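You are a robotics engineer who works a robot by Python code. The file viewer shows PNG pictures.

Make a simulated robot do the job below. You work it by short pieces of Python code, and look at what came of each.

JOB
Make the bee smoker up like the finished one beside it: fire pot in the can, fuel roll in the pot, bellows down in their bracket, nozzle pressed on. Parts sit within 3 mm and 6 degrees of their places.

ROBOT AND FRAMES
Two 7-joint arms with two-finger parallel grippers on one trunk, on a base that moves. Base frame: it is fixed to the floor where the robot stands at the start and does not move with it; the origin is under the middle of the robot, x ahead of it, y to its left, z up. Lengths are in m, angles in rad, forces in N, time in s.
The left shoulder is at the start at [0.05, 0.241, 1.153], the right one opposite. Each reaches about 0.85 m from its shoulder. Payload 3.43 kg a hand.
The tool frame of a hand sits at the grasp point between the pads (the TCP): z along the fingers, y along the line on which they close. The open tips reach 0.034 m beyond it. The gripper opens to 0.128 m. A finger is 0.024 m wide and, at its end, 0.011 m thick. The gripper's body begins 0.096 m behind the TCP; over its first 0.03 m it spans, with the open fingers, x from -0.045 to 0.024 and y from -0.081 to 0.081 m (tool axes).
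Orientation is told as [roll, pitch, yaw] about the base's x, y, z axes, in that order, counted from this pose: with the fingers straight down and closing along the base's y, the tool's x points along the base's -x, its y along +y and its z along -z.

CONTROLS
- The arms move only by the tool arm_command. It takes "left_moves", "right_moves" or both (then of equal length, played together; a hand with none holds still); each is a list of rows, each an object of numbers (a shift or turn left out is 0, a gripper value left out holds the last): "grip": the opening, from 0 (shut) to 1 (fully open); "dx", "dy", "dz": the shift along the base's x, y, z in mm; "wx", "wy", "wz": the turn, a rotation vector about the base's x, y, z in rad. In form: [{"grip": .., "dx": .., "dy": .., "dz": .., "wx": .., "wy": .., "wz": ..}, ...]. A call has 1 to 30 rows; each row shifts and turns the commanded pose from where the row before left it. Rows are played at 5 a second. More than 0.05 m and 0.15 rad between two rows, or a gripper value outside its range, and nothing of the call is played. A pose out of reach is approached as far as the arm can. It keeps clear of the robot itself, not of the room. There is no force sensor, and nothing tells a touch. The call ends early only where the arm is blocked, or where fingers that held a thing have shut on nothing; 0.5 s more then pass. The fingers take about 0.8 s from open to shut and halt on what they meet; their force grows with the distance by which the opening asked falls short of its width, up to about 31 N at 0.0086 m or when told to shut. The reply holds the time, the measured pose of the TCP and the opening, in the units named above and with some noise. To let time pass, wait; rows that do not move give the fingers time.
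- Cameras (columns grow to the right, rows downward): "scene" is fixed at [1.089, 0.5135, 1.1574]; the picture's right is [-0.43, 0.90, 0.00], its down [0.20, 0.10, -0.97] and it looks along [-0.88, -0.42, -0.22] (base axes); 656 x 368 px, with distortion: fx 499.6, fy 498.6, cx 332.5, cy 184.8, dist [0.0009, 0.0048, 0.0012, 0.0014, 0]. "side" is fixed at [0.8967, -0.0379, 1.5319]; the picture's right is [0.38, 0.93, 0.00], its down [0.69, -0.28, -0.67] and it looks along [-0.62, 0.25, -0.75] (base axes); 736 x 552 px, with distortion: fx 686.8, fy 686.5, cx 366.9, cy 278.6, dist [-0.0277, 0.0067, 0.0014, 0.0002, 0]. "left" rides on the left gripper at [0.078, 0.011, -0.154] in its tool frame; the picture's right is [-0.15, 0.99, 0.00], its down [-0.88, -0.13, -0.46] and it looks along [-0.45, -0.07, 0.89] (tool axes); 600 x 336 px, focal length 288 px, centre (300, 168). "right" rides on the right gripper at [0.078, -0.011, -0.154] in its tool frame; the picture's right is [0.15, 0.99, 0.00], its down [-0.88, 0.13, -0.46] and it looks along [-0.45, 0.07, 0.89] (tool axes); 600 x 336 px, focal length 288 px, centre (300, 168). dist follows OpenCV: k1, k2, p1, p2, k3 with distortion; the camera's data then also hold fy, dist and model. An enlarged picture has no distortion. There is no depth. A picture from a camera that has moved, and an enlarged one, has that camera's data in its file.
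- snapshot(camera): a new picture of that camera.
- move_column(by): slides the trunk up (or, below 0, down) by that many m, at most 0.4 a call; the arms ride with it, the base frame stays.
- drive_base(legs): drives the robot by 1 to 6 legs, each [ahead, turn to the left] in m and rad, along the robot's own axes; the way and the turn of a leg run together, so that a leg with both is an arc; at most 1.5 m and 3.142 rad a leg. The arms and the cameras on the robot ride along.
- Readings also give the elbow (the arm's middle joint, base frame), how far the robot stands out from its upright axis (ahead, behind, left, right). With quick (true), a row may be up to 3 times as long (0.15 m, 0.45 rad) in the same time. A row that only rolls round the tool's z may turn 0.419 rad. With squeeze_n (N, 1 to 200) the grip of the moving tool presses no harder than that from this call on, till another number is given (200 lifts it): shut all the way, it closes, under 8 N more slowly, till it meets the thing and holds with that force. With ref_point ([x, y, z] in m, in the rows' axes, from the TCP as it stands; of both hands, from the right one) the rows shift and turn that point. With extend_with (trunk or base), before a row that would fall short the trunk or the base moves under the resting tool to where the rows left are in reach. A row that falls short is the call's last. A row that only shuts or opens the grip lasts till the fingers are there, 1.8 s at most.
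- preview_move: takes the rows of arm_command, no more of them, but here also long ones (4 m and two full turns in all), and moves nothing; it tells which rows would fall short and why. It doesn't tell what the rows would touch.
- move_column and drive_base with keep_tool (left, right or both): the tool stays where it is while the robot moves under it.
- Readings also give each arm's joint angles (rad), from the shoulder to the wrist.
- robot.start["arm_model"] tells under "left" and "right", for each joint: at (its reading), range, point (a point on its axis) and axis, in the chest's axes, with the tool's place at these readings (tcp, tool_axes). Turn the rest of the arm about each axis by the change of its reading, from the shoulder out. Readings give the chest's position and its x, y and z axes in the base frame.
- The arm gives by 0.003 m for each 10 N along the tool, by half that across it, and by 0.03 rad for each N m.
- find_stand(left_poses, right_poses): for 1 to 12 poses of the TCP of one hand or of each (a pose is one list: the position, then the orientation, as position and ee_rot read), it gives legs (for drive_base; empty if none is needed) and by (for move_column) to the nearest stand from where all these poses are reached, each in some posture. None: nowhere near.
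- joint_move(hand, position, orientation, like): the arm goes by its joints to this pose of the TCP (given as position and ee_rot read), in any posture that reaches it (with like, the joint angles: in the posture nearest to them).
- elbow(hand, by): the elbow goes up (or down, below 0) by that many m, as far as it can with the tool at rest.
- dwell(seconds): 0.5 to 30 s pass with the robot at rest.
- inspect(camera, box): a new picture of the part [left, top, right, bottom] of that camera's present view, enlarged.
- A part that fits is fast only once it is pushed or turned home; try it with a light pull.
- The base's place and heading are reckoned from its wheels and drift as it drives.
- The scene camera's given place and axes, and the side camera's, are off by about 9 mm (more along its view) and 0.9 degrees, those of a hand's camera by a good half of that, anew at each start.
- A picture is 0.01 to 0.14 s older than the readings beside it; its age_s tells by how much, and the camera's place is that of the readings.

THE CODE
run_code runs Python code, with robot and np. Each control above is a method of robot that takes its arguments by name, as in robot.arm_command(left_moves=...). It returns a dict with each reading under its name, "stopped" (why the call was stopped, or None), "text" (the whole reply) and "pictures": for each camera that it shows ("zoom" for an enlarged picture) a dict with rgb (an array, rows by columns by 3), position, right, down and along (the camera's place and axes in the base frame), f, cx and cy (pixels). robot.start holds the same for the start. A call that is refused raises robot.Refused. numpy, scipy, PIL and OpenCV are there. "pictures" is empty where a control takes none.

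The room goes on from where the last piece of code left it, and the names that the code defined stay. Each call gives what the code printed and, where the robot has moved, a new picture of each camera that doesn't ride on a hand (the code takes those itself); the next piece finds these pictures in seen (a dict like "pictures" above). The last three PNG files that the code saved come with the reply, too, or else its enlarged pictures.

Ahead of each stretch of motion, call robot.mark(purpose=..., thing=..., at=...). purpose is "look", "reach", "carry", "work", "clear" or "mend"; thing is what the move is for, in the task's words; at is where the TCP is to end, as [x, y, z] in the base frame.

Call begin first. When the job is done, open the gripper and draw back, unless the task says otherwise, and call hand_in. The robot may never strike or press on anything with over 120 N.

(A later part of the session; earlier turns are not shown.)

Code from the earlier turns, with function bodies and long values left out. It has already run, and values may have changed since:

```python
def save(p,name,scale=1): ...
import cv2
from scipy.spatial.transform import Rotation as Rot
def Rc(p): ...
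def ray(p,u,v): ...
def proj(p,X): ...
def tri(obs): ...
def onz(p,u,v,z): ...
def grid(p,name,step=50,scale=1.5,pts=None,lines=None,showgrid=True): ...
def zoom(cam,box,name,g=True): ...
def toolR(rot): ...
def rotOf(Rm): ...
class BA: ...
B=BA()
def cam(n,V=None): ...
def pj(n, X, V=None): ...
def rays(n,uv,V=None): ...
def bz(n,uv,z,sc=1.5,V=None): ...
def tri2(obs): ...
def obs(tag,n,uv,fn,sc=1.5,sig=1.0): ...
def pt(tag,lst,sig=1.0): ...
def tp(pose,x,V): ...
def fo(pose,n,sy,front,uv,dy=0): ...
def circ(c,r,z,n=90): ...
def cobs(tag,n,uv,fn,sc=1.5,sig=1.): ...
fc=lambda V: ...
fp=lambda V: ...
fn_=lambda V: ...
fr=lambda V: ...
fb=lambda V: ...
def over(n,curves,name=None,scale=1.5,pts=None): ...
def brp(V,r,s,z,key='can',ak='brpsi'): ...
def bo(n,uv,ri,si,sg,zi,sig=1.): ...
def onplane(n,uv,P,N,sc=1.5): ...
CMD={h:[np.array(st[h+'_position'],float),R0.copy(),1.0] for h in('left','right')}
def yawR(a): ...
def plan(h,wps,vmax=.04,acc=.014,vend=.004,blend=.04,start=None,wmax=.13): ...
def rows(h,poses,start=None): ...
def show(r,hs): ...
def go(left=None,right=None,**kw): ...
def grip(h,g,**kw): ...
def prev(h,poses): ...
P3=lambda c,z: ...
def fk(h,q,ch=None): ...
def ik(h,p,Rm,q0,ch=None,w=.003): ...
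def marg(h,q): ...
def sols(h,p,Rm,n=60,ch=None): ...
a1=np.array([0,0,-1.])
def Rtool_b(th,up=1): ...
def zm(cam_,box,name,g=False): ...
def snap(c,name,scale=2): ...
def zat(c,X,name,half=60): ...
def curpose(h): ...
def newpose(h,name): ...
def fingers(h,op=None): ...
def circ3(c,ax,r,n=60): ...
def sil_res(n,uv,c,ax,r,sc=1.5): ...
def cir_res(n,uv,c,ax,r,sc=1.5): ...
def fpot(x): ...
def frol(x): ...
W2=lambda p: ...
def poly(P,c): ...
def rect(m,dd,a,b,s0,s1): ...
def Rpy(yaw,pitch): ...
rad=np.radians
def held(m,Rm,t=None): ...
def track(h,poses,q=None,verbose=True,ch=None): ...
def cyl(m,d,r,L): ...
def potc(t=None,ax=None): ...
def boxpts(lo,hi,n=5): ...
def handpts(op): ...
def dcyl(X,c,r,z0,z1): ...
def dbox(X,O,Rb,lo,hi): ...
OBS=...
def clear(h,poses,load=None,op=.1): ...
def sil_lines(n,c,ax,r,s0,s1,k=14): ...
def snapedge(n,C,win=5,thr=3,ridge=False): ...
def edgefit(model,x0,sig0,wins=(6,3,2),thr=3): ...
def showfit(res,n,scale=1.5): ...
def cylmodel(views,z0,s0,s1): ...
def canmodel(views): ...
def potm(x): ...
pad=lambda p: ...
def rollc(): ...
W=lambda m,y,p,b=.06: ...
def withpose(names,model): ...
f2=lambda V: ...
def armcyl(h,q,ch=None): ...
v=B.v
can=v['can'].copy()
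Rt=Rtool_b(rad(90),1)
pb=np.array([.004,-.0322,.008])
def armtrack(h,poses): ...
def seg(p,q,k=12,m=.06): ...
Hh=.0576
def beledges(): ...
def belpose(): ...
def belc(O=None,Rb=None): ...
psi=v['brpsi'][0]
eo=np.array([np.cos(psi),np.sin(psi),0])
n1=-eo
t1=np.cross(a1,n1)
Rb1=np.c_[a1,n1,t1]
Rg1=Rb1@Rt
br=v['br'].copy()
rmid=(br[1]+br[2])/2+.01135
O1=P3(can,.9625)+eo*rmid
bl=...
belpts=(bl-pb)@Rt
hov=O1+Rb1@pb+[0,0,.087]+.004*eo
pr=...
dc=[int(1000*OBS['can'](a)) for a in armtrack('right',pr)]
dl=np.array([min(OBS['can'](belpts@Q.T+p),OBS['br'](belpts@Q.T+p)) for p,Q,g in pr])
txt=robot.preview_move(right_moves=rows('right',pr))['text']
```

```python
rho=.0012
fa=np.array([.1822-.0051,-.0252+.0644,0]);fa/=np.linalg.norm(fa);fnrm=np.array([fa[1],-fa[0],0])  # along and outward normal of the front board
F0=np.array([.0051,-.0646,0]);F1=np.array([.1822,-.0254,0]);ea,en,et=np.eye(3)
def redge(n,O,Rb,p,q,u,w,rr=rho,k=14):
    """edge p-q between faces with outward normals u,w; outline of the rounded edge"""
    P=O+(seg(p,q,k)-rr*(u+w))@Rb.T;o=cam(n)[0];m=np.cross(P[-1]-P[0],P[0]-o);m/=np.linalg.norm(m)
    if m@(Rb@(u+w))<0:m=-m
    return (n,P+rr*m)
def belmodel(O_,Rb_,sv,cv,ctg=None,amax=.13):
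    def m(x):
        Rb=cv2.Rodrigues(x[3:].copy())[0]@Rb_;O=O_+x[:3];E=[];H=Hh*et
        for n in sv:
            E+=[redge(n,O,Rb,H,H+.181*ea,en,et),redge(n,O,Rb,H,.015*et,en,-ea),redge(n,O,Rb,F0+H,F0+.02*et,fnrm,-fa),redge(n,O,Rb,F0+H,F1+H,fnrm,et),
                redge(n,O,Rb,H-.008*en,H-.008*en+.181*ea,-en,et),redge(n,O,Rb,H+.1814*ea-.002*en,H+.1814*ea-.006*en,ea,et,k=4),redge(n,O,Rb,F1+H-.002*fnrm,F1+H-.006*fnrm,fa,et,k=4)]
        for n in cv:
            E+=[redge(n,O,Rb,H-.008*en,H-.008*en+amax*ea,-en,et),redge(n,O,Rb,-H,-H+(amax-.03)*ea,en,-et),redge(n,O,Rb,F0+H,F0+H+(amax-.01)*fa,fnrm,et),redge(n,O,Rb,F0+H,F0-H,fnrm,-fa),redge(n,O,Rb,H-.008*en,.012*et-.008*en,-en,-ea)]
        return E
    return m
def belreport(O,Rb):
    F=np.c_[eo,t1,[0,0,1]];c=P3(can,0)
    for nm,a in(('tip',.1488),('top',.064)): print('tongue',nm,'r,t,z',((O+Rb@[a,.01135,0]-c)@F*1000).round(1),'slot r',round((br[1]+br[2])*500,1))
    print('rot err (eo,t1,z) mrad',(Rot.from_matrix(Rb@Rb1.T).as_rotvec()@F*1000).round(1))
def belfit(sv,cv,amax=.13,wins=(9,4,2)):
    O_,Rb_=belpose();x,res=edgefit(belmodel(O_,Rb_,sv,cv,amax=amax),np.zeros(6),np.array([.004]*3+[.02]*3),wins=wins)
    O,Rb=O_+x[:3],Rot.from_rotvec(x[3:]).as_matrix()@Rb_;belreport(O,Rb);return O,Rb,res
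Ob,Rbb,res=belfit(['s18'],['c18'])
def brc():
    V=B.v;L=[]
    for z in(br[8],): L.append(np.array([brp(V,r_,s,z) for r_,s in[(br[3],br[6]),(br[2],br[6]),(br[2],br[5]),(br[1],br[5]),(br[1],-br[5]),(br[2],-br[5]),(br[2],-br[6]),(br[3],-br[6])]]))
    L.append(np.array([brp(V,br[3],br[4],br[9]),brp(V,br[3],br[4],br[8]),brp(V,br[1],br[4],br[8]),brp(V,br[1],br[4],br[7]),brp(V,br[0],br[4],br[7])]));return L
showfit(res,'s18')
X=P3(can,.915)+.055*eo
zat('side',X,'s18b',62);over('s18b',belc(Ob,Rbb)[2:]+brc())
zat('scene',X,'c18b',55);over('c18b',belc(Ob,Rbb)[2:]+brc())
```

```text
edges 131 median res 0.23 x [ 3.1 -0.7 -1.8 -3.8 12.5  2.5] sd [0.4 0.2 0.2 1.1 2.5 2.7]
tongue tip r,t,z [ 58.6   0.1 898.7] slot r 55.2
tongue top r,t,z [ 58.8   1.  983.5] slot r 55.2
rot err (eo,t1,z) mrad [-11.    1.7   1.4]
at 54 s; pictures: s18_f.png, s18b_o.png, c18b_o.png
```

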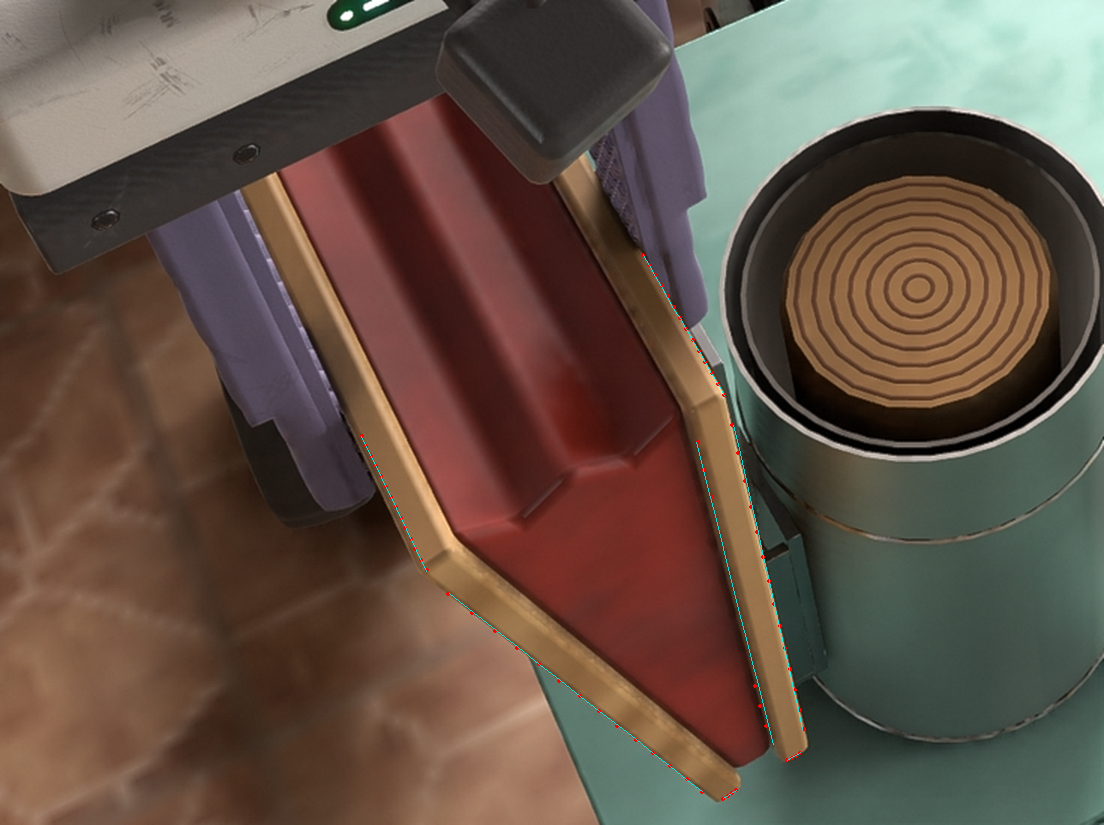

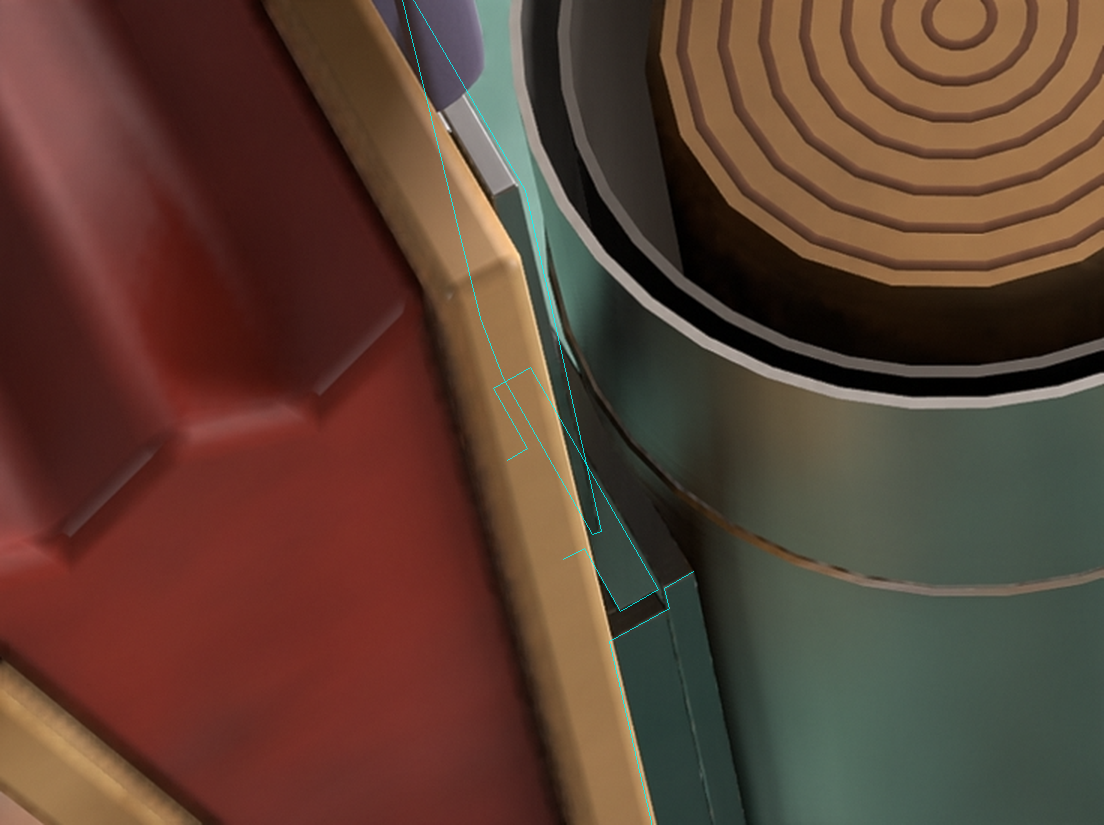

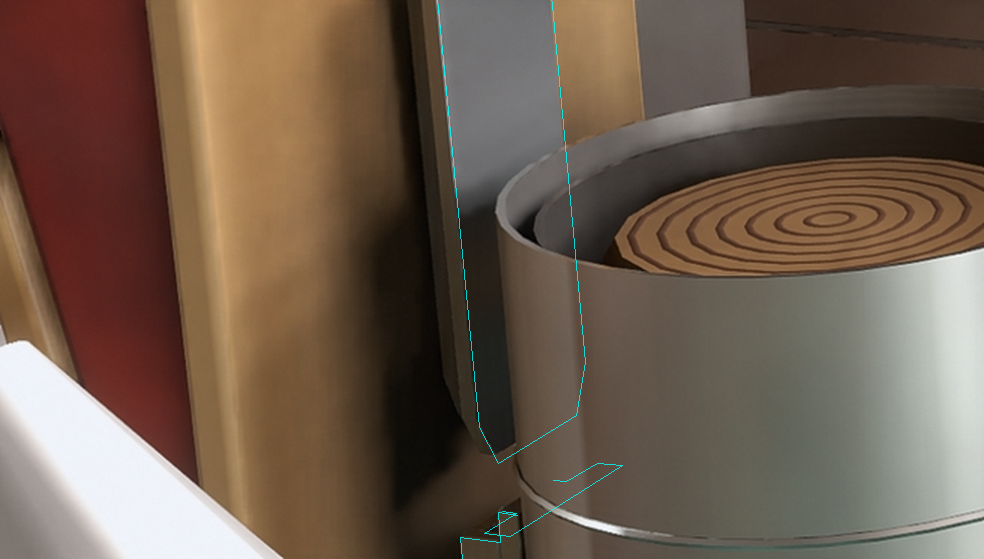

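```python
tipX=Ob+Rbb@[.1488,.01135,0]
dR=Rot.from_rotvec(eo*.006-t1*.001).as_matrix()
t=tipX+dR@(CMD['right'][0]-tipX)-.0034*eo+[0,0,-.008]
go(right=plan('right',[(t,dR@CMD['right'][1],None)],vmax=.005,acc=.003,vend=.001,wmax=.02))
newpose('right','right19')
zat('side',hov-[0,0,.1],'s19',140);zat('scene',hov-[0,0,.1],'c19',130)
Ob,Rbb,res=belfit(['s19'],['c19'])
zat('side',X,'s19b',62);over('s19b',brc())
zat('scene',X,'c19b',55);over('c19b',brc())
```

```text
right [0.5859, -0.0482, 1.0385] [0.009, 0.004, -2.975] open 0.0649 err [-0.4 -0.7  0.9] [-0.0082  0.0007  0.0012] q [1.878, 0.026, -1.789, 0.766, -1.216, 1.651, 0.555] elbow [0.3478, -0.2293, 1.2425]
t 55.2 stopped None chest [-0.0, 0.0001, 1.152] [0.0026, 0.0002, 0.0]
right19 [ 0.5857 -0.0474  1.0365] [ 0.0062  0.0071 -2.9777] vs cmd [-0.6  0.1 -1.1] [-0.005  -0.002  -0.0015]
edges 126 median res 0.24 x [ 1.8 -0.1 -1.7 -3.6 14.5  2.1] sd [0.4 0.2 0.2 1.1 2.5 2.6]
tongue tip r,t,z [ 56.9  -0.9 889.7] slot r 55.2
tongue top r,t,z [ 56.3  -0.2 974.5] slot r 55.2
rot err (eo,t1,z) mrad [-7.8 -7.4  0.7]
at 55 s; pictures: scene, side, s19b_o.png, c19b_o.png
```

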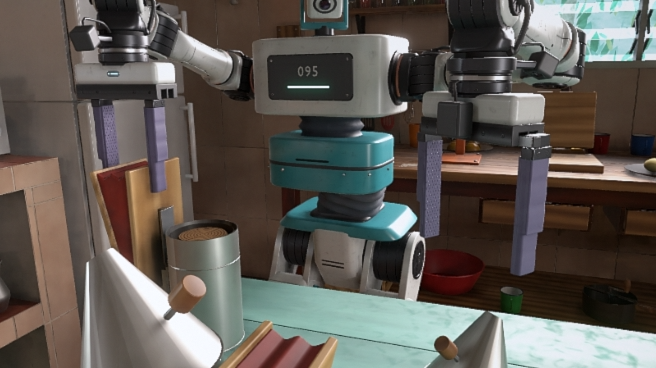

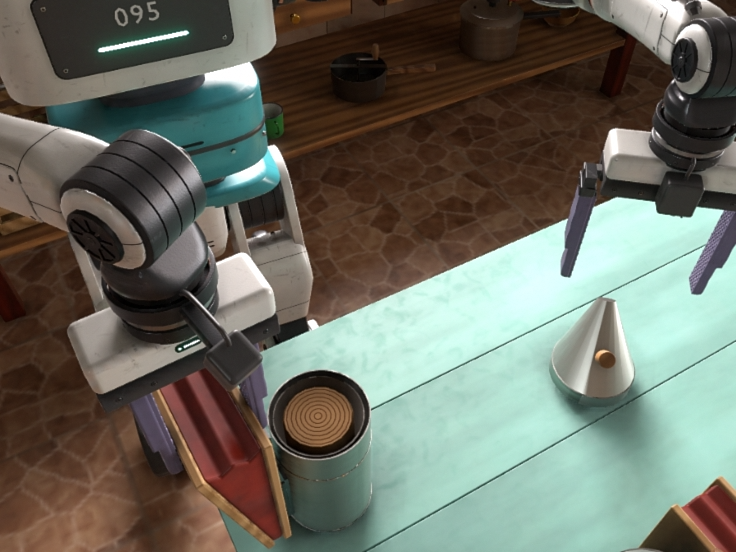

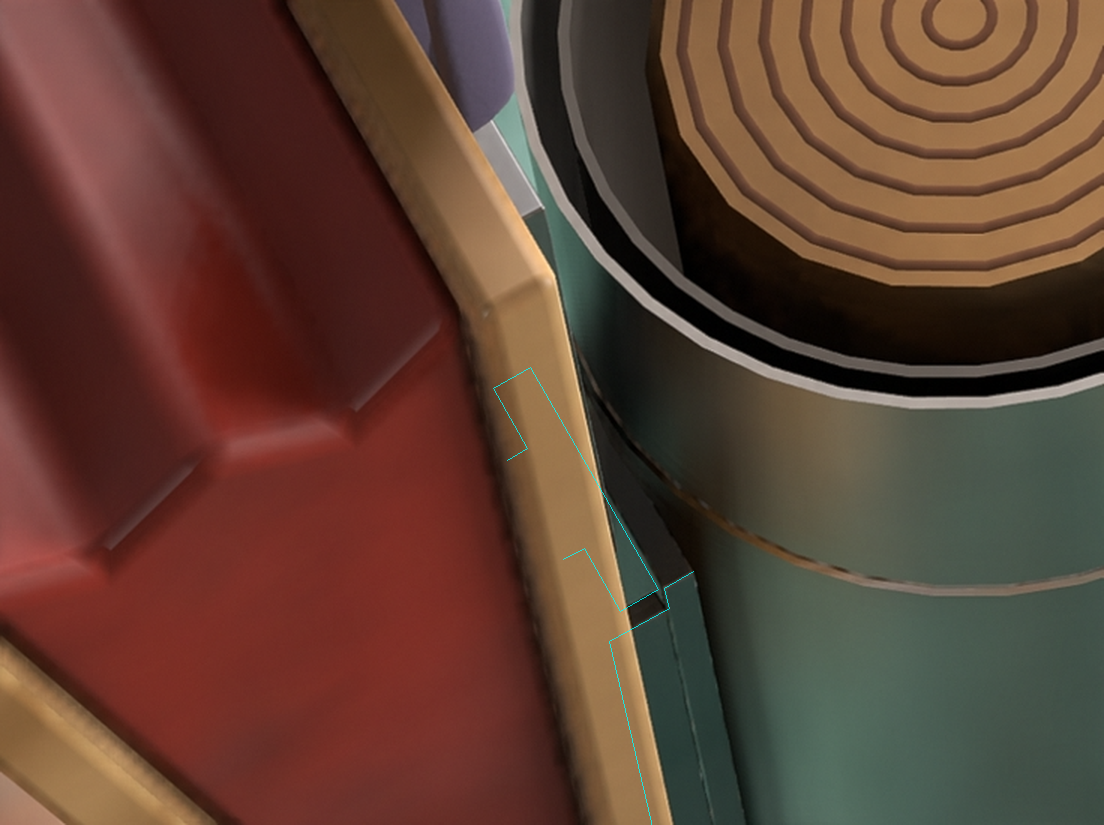

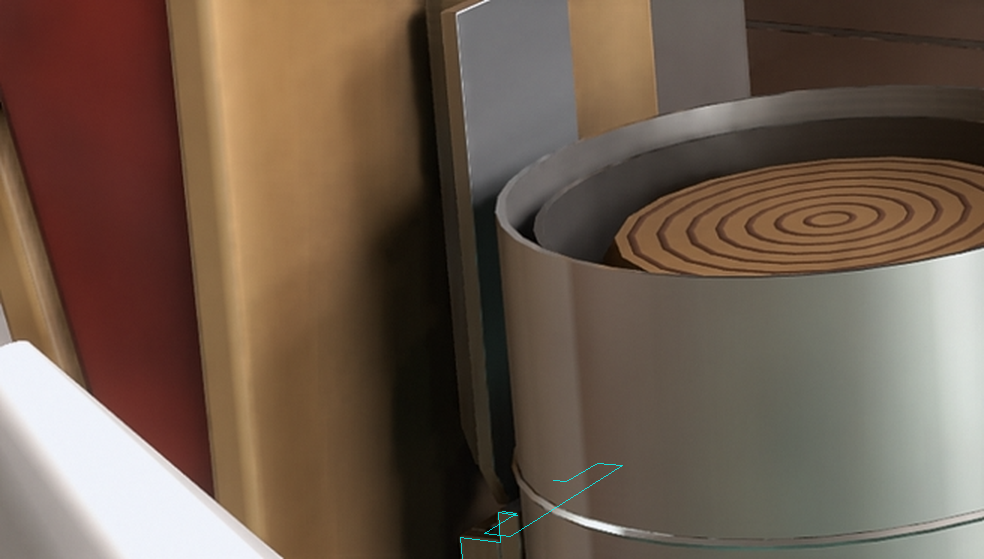

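```python
F=np.c_[eo,t1,[0,0,1]];loc=lambda P:((np.array(P)-P3(can,0))@F*1000).round(1)
Xc,e=tri2([('s19b',(543,208),1.5),('c19b',(456,14),1.5)]);print(loc(Xc),e,'in bellows frame',((Xc-Ob)@Rbb*1000).round(1))
t=CMD['right'][0]-.0021*eo+.0006*t1
go(right=[[t,CMD['right'][1],0.]])
def look(k,amax=.13,Xz=None):
    newpose('right',f'right{k}')
    zat('side',hov-[0,0,.1],f's{k}',140);zat('scene',hov-[0,0,.1],f'c{k}',130)
    Ob,Rbb,res=belfit([f's{k}'],[f'c{k}'],amax)
    zat('side',X,f's{k}b',62);over(f's{k}b',brc()+[circ(can,.049,.9487)])
    zat('scene',X,f'c{k}b',55);over(f'c{k}b',brc()[1:]+[circ(can,.049,.9487)])
    zm('right',[170,35,450,245],f'r{k}');over(f'r{k}',belc())
    return Ob,Rbb,res
Ob,Rbb,res=look(20)
```

```text
[ 55.6  14.2 975.3] [0.0, 0.0] in bellows frame [63.  12.  14.4]
right [0.5853, -0.047, 1.0387] [0.007, 0.005, -2.979] open 0.0649 err [-1.2 -1.6  1.1] [-0.0061  0.     -0.0028] q [1.878, 0.017, -1.789, 0.756, -1.216, 1.653, 0.553] elbow [0.35, -0.2286, 1.2418]
t 55.7 stopped None chest [0.0001, 0.0001, 1.152] [0.0026, 0.0002, 0.0]
right20 [ 0.5846 -0.0442  1.037 ] [ 0.0039  0.0056 -2.9779] vs cmd [-2.   1.2 -0.6] [-0.0029 -0.0001 -0.0016]
edges 133 median res 0.24 x [ 2.9 -0.9 -2.2 -5.1 12.2  2.3] sd [0.4 0.2 0.2 1.1 2.6 2.7]
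tongue tip r,t,z [ 54.4  -0.4 889.8] slot r 55.2
tongue top r,t,z [ 53.8   0.2 974.6] slot r 55.2
rot err (eo,t1,z) mrad [-7.2 -7.   0.7]
at 56 s; pictures: scene, side, s20b_o.png, c20b_o.png, r20_o.png
```

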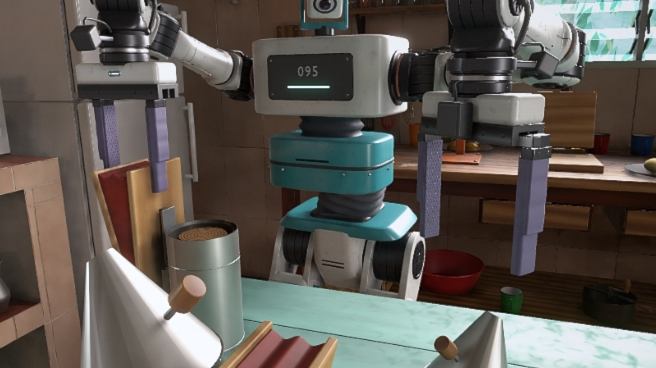

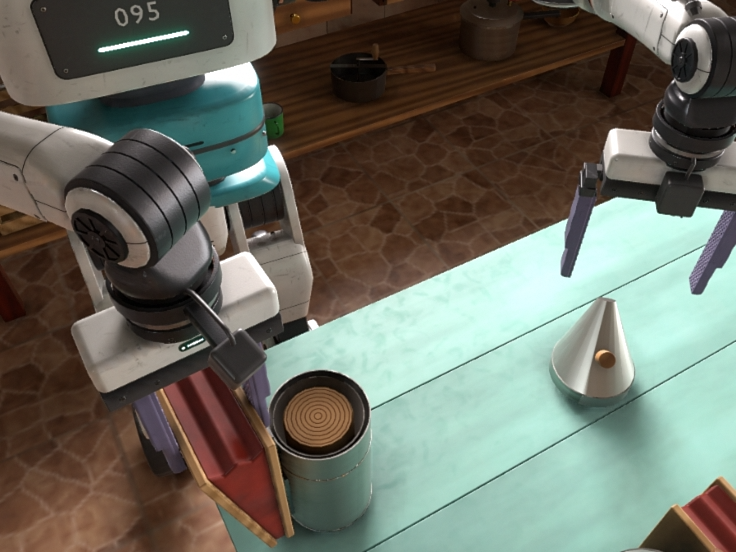

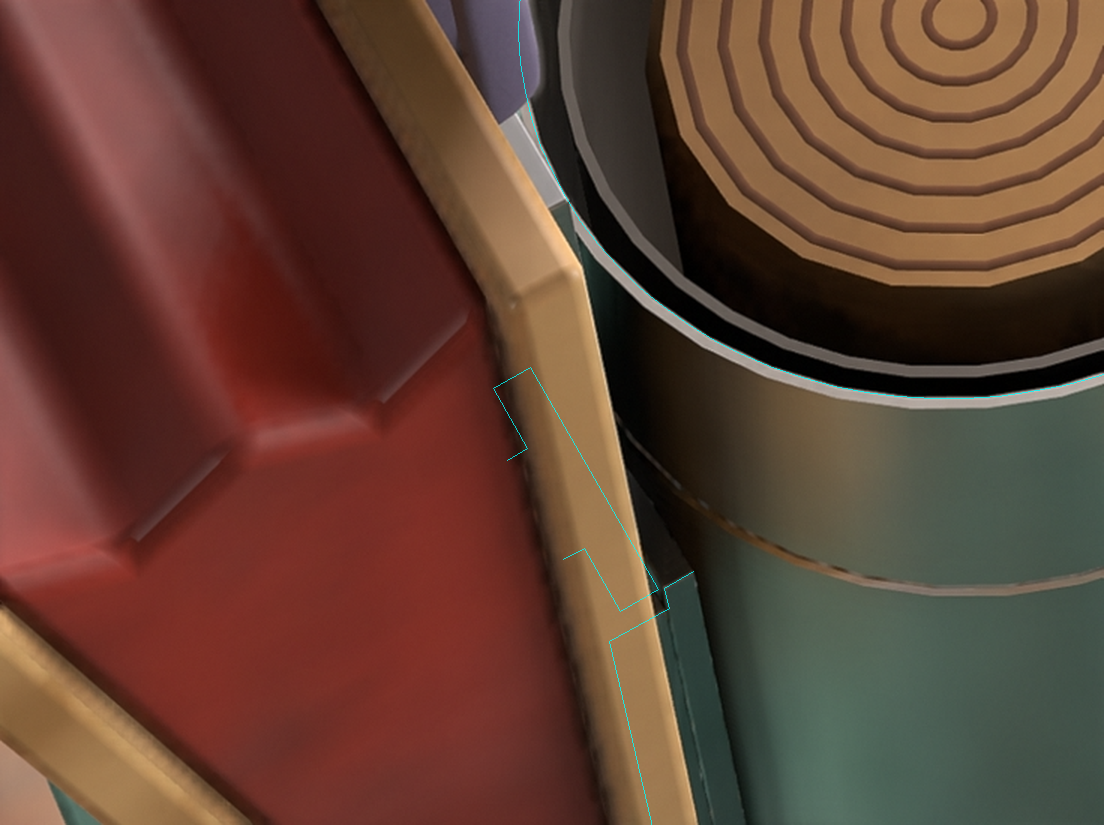

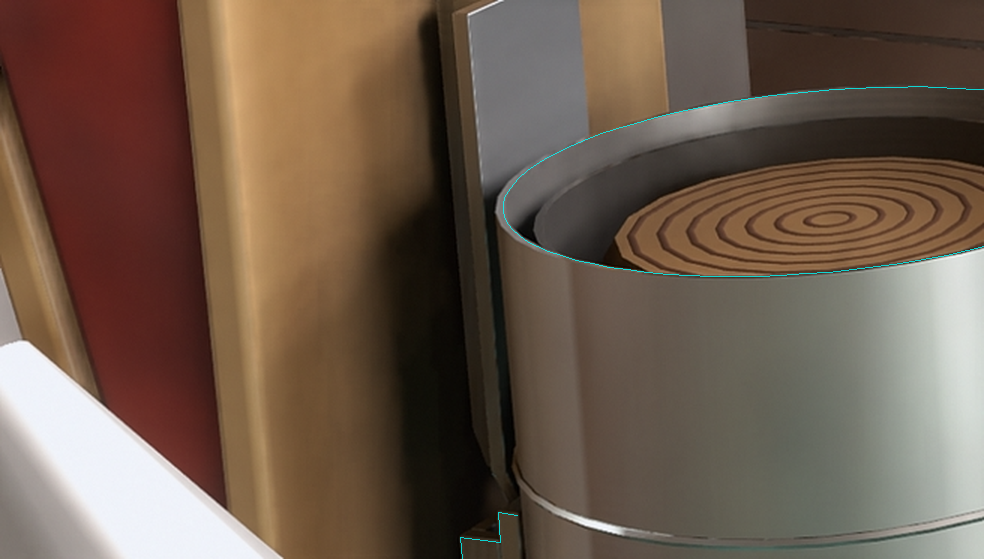

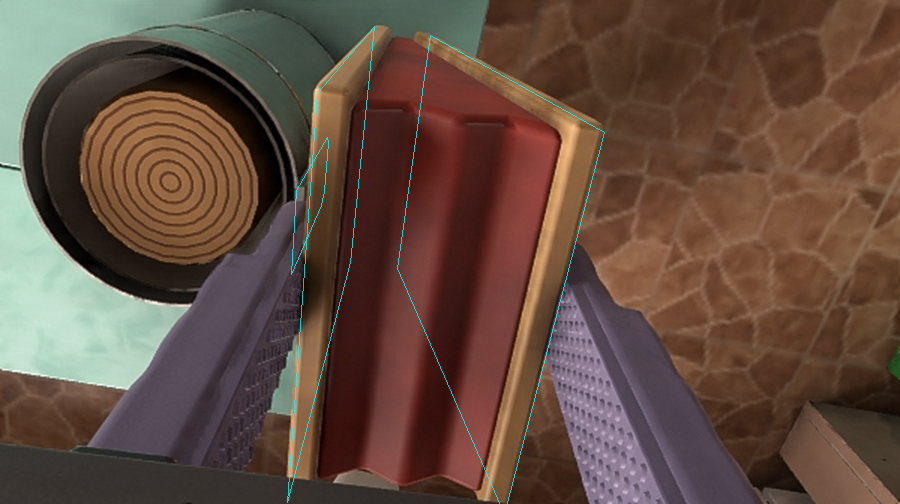

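```python
robot.mark(purpose='work',thing='bellows',at=[float(x) for x in O1+Rb1@pb])
t=CMD['right'][0]+[0,0,-.014]+.0003*t1
go(right=plan('right',[(t,None,None)],vmax=.004,acc=.003,vend=.002))
Ob,Rbb,res=look(21,.115)
```

```text
right [0.5866, -0.0468, 1.0234] [0.007, 0.003, -2.979] open 0.0649 err [-0.2 -1.5 -0.2] [-0.0064  0.002  -0.0028] q [1.855, 0.028, -1.796, 0.777, -1.225, 1.627, 0.562] elbow [0.3491, -0.2305, 1.2344]
t 57.2 stopped None chest [-0.0, 0.0, 1.152] [0.0026, 0.0002, 0.0]
right21 [ 0.5857 -0.0447  1.0225] [ 0.004   0.0066 -2.9795] vs cmd [-1.1  0.7 -1.1] [-0.0028 -0.0011 -0.0032]
edges 128 median res 0.26 x [ 2.9 -1.  -2.6 -4.9 14.9  4. ] sd [0.4 0.2 0.2 1.2 2.7 2.7]
tongue tip r,t,z [ 55.1   0.5 874.9] slot r 55.2
tongue top r,t,z [ 54.6   1.2 959.7] slot r 55.2
rot err (eo,t1,z) mrad [-8.9 -6.3  0.8]
at 57 s; pictures: scene, side, s21b_o.png, c21b_o.png, r21_o.png
```

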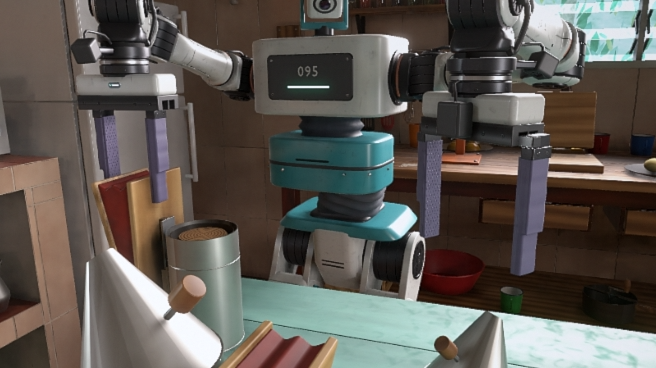

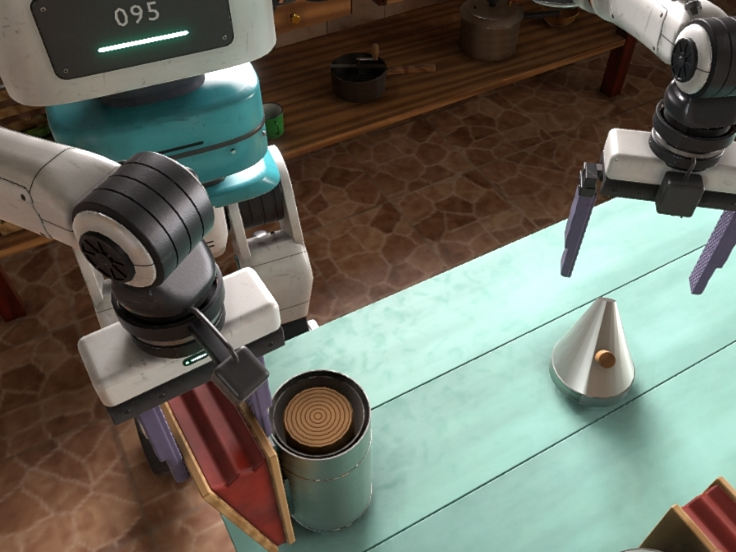

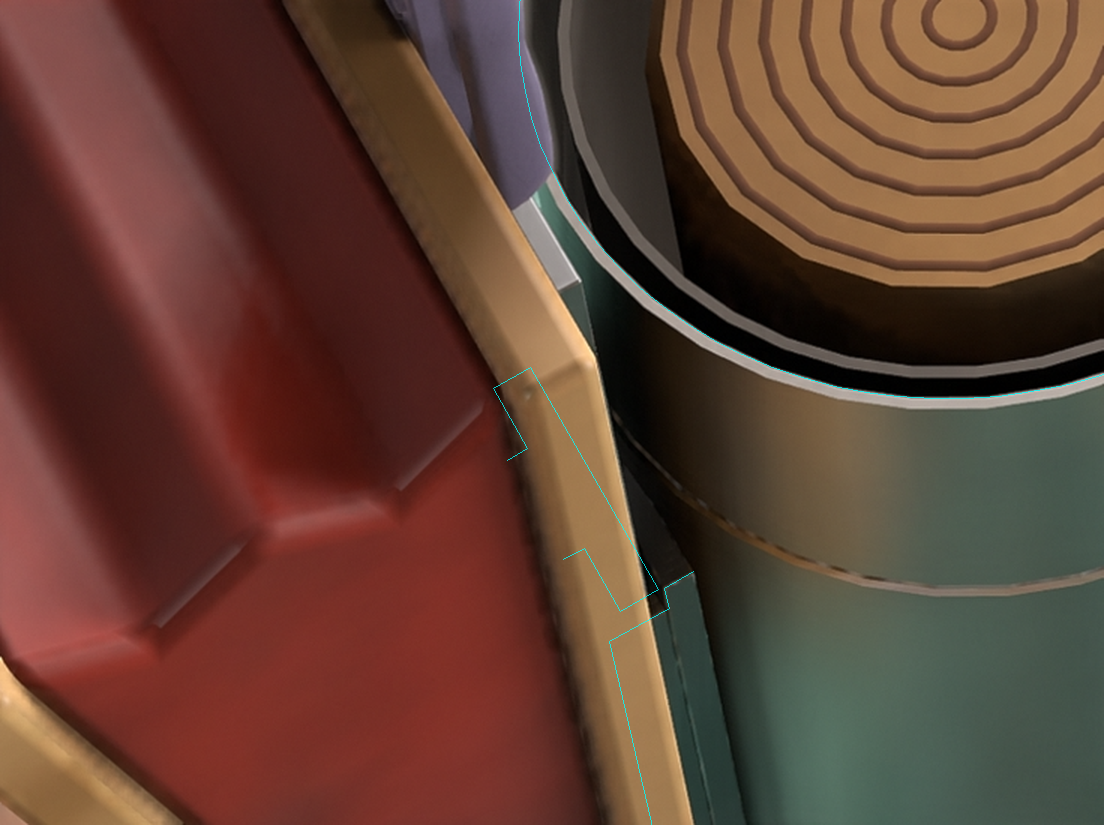

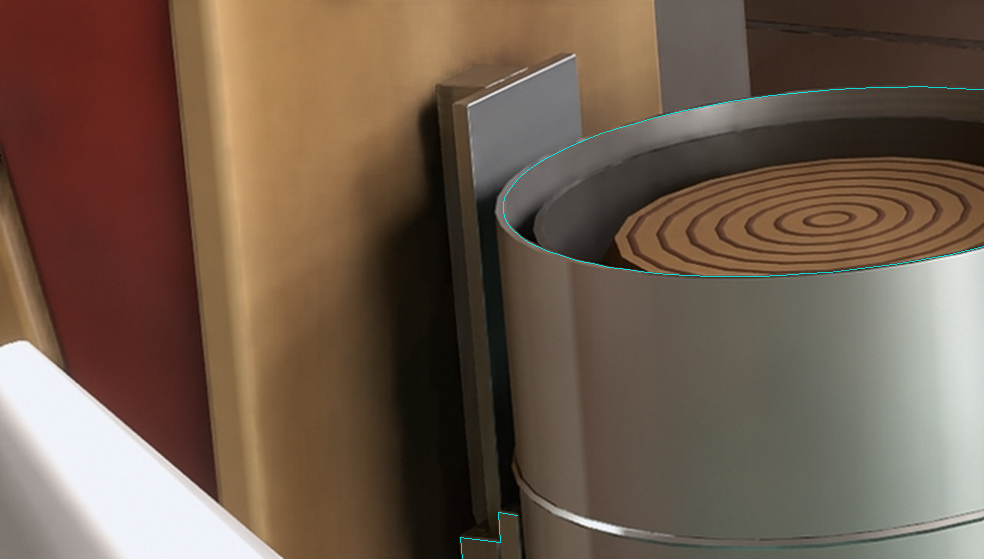

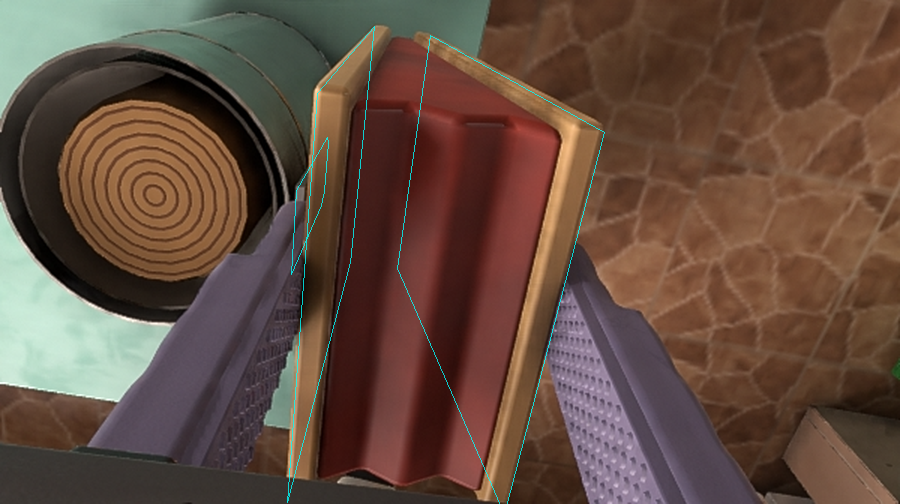

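```python
print('fin back board top',tri2([('s_fin',(388,272),1),('c_fin',(683,366),1.5),('l1f',(554,351),1.5)]))
print('fin front board top',tri2([('s_fin',(657,114),1),('c_fin',(942,430),1.5)]))
t=CMD['right'][0]+[0,0,-.057]-.0006*t1+.0003*eo
go(right=plan('right',[(t,None,None)],vmax=.008,acc=.004,vend=.002))
hov=hov-[0,0,.04]
Ob,Rbb,res=look(22,.06)
```

```text
fin back board top (array([0.7731, 0.293 , 0.9628]), [0.9, 0.9, 0.1])
fin front board top (array([0.766 , 0.3566, 0.9567]), [0.3, 0.3])
right [0.5853, -0.046, 0.967] [0.007, 0.003, -2.979] open 0.0649 err [-1.  -0.3  0.4] [-0.0064  0.002  -0.0028] q [1.775, 0.061, -1.824, 0.866, -1.265, 1.524, 0.607] elbow [0.3524, -0.2401, 1.2088]
t 59.2 stopped None chest [0.0001, 0.0, 1.152] [0.0026, 0.0002, 0.0]
right22 [ 0.5844 -0.0451  0.9658] [ 0.0046  0.0059 -2.9786] vs cmd [-1.9  0.6 -0.8] [-0.0035 -0.0005 -0.0024]
edges 122 median res 0.28 x [ 0.7 -1.8 -3.6 12.2  0.   2.2] sd [0.3 0.2 0.2 1.8 4.9 2.5]
tongue tip r,t,z [ 53.7  -0.7 817.2] slot r 55.2
tongue top r,t,z [ 54.3  -1.4 902. ] slot r 55.2
rot err (eo,t1,z) mrad [ 7.9  7.5 -0.2]
at 59 s; pictures: scene, side, s22b_o.png, c22b_o.png, r22_o.png
```

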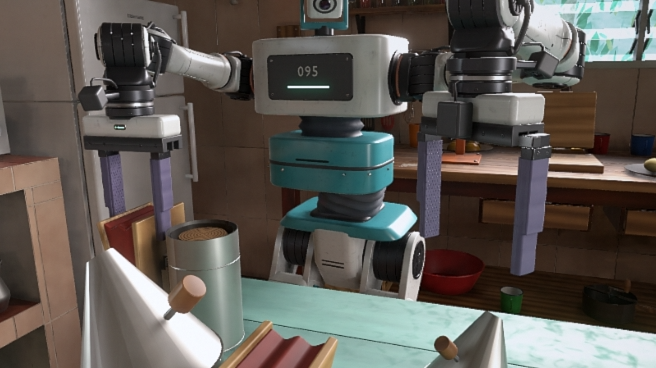

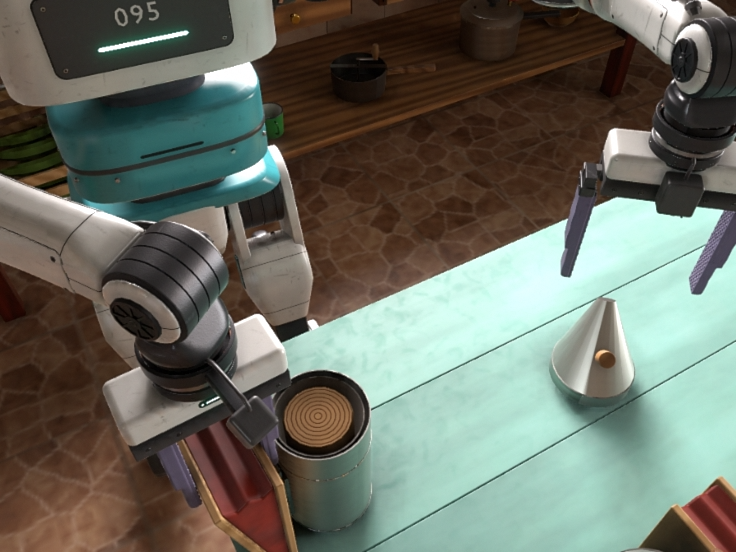

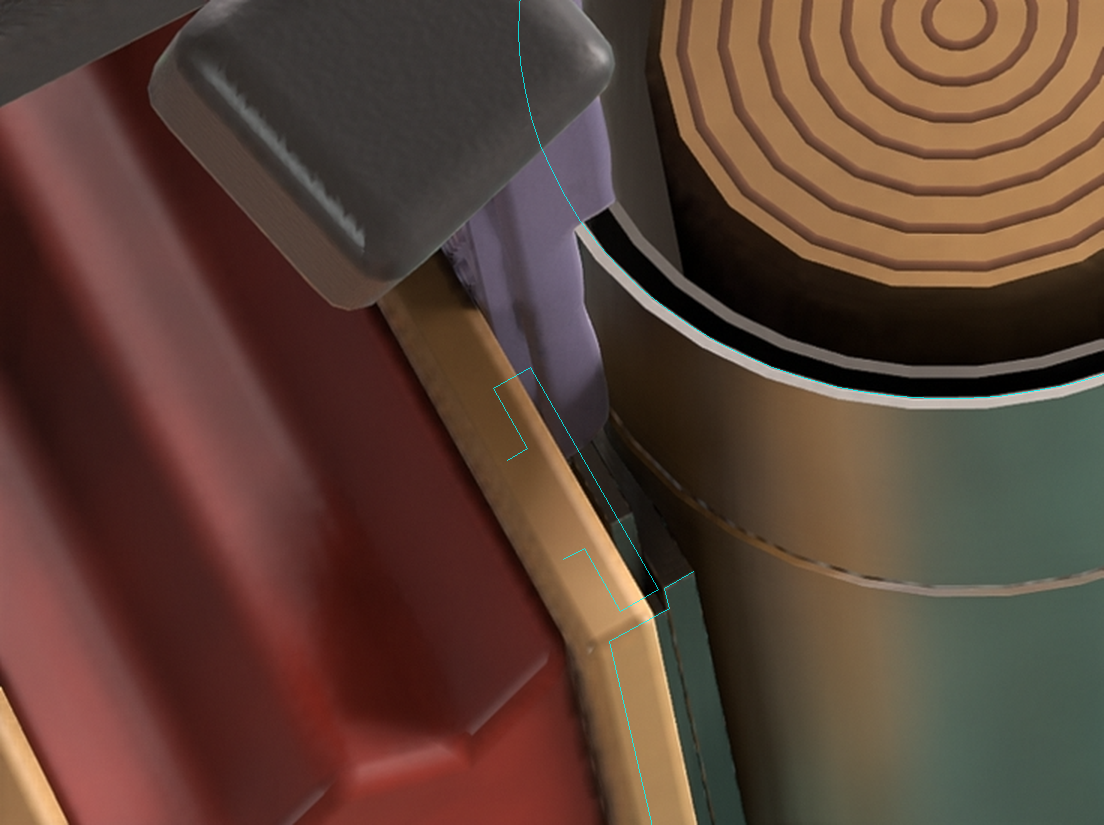

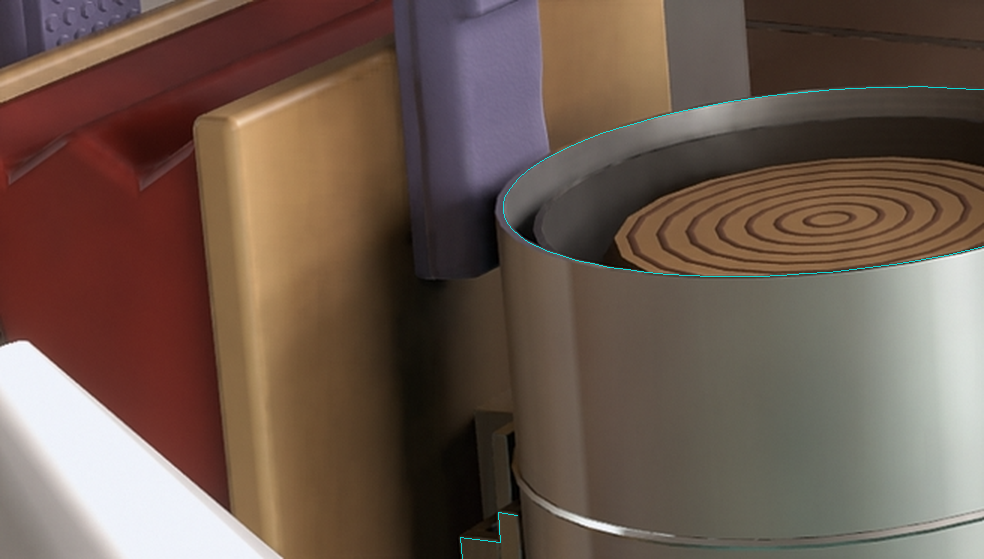

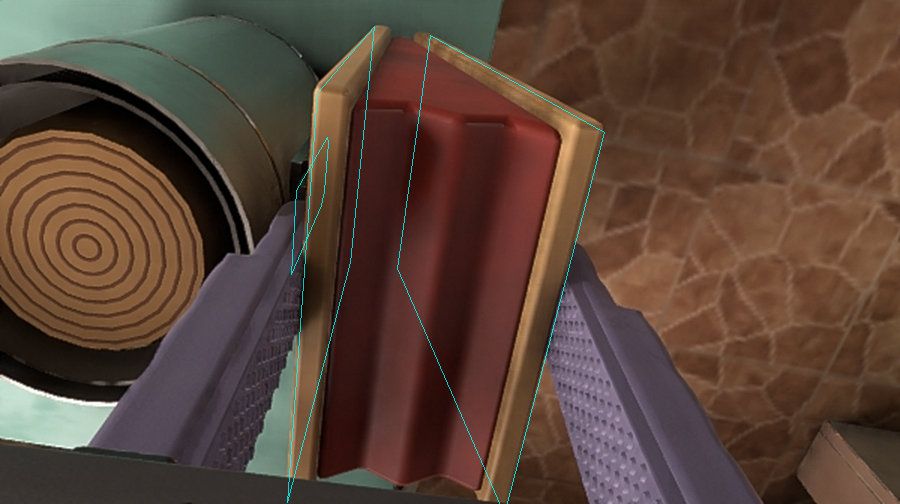

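```python
t=CMD['right'][0]+[0,0,-.0065]
go(right=plan('right',[(t,None,None)],vmax=.003,acc=.003,vend=.0015))
Ob,Rbb,res=look(23,.06)
```

```text
right [0.585, -0.0469, 0.9605] [0.007, 0.005, -2.979] open 0.0649 err [-1.3 -1.2  0.4] [-0.0061  0.     -0.0028] q [1.766, 0.063, -1.829, 0.867, -1.271, 1.513, 0.607] elbow [0.3556, -0.2405, 1.2087]
t 60.1 stopped None chest [0.0001, 0.0, 1.152] [0.0026, 0.0002, 0.0]
right23 [ 0.5849 -0.047   0.9585] [ 0.0039  0.0072 -2.9779] vs cmd [-1.4 -1.3 -1.6] [-0.0026 -0.0016 -0.0017]
edges 113 median res 0.27 x [ 0.9 -0.7 -2.6 10.9 -0.5  2. ] sd [0.3 0.2 0.2 2.5 5.2 2.6]
tongue tip r,t,z [ 54.7   0.  810.9] slot r 55.2
tongue top r,t,z [ 55.3  -0.8 895.7] slot r 55.2
rot err (eo,t1,z) mrad [9.5 6.8 0.3]
at 60 s; pictures: scene, side, s23b_o.png, c23b_o.png, r23_o.png
```

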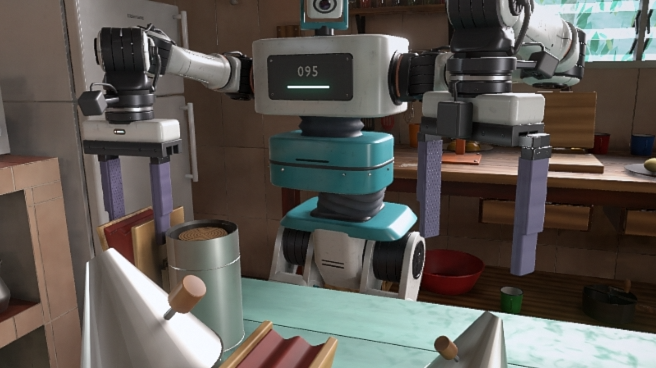

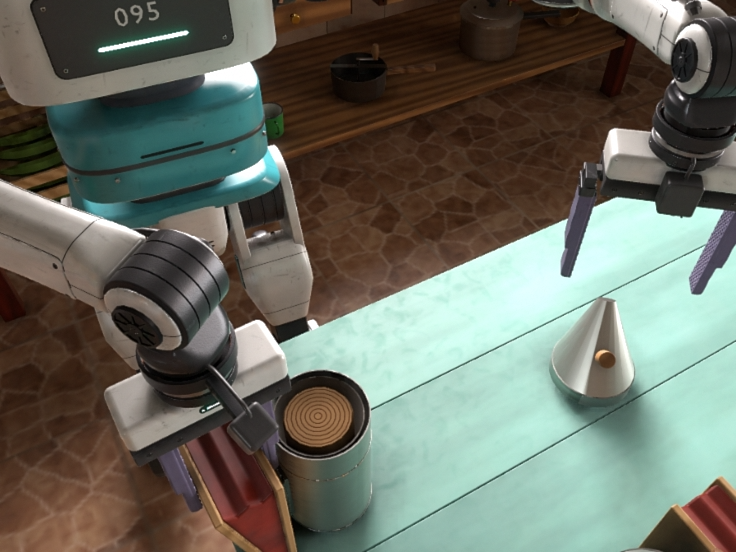

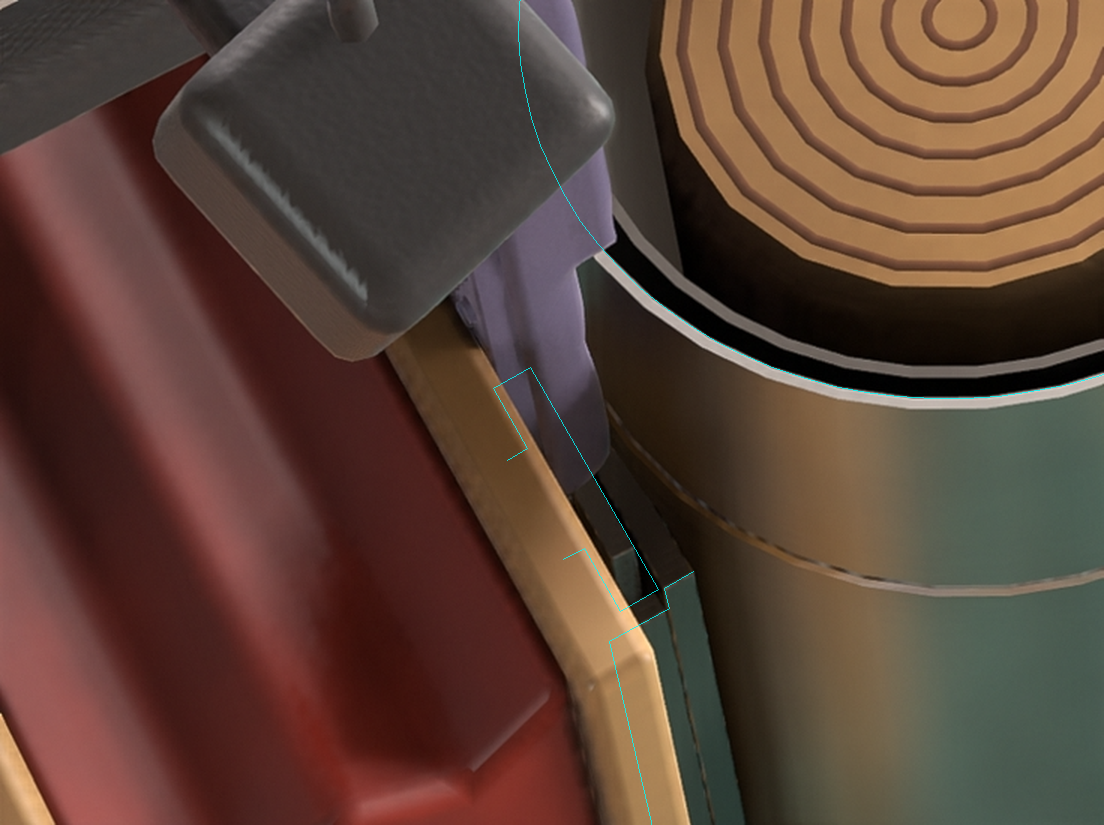

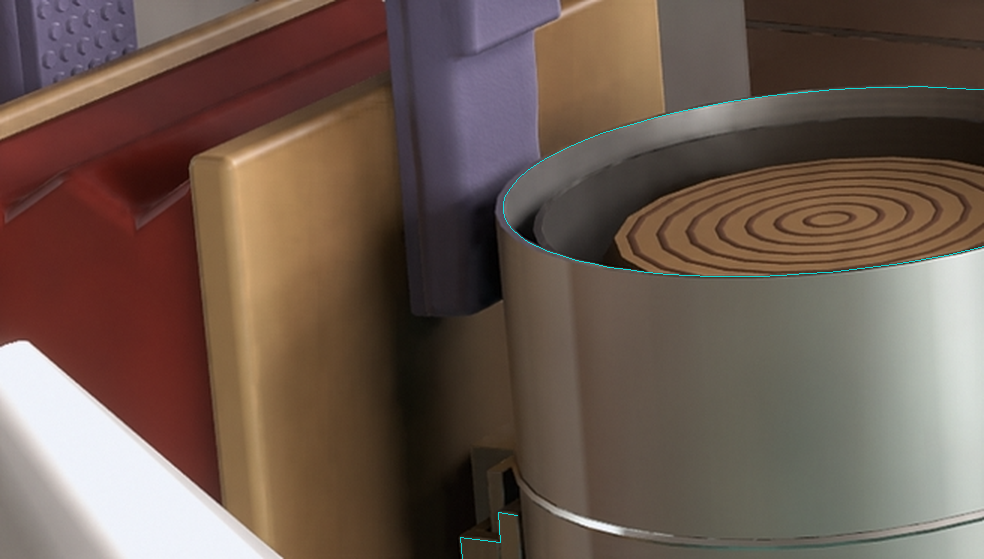

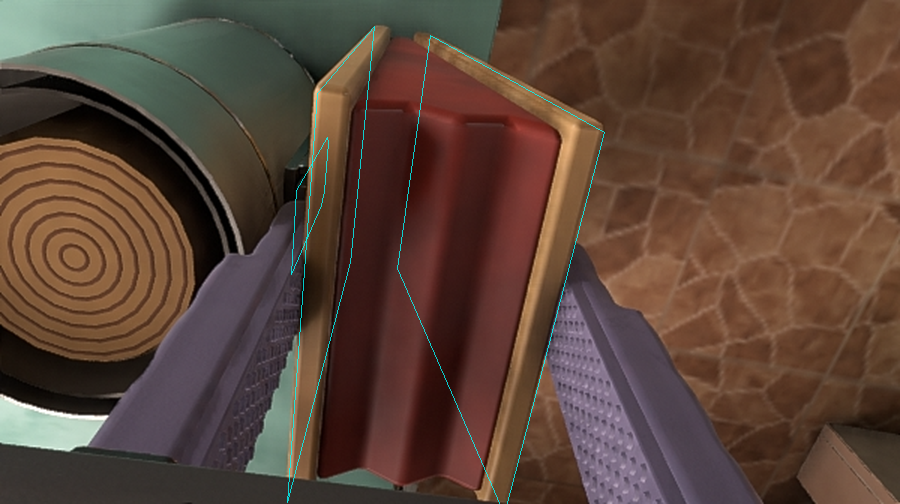

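```python
Xc,e=tri2([('s23b',(650,648),1.5),('c23b',(233,159),1.5)]);print('board corner',loc(Xc),e)
t=CMD['right'][0]+[0,0,-.003]
go(right=plan('right',[(t,None,None)],vmax=.002,acc=.003,vend=.0015))
Ob,Rbb,res=look(24,.06)
```

```text
board corner [ 66.4  56.3 963.4] [0.1, 0.1]
right [0.5846, -0.047, 0.9602] [0.006, 0.007, -2.978] open 0.0649 err [-1.7 -1.3  3.1] [-0.0048 -0.0018 -0.0018] q [1.765, 0.065, -1.827, 0.871, -1.272, 1.511, 0.609] elbow [0.3531, -0.2435, 1.2074]
t 60.8 stopped None chest [-0.0003, -0.0001, 1.1521] [0.0026, 0.0002, 0.0]
right24 [ 0.5845 -0.0471  0.9582] [ 0.0028  0.0083 -2.9787] vs cmd [-1.7 -1.4  1.1] [-0.0014 -0.0026 -0.0025]
edges 115 median res 0.27 x [ 1.  -0.8 -2.6 11.3  0.6  1.4] sd [0.3 0.2 0.2 2.5 5.  2.6]
tongue tip r,t,z [ 54.5  -0.2 810.7] slot r 55.2
tongue top r,t,z [ 55.3  -1.  895.5] slot r 55.2
rot err (eo,t1,z) mrad [ 9.6  8.5 -1.1]
at 61 s; pictures: scene, side, s24b_o.png, c24b_o.png, r24_o.png
```

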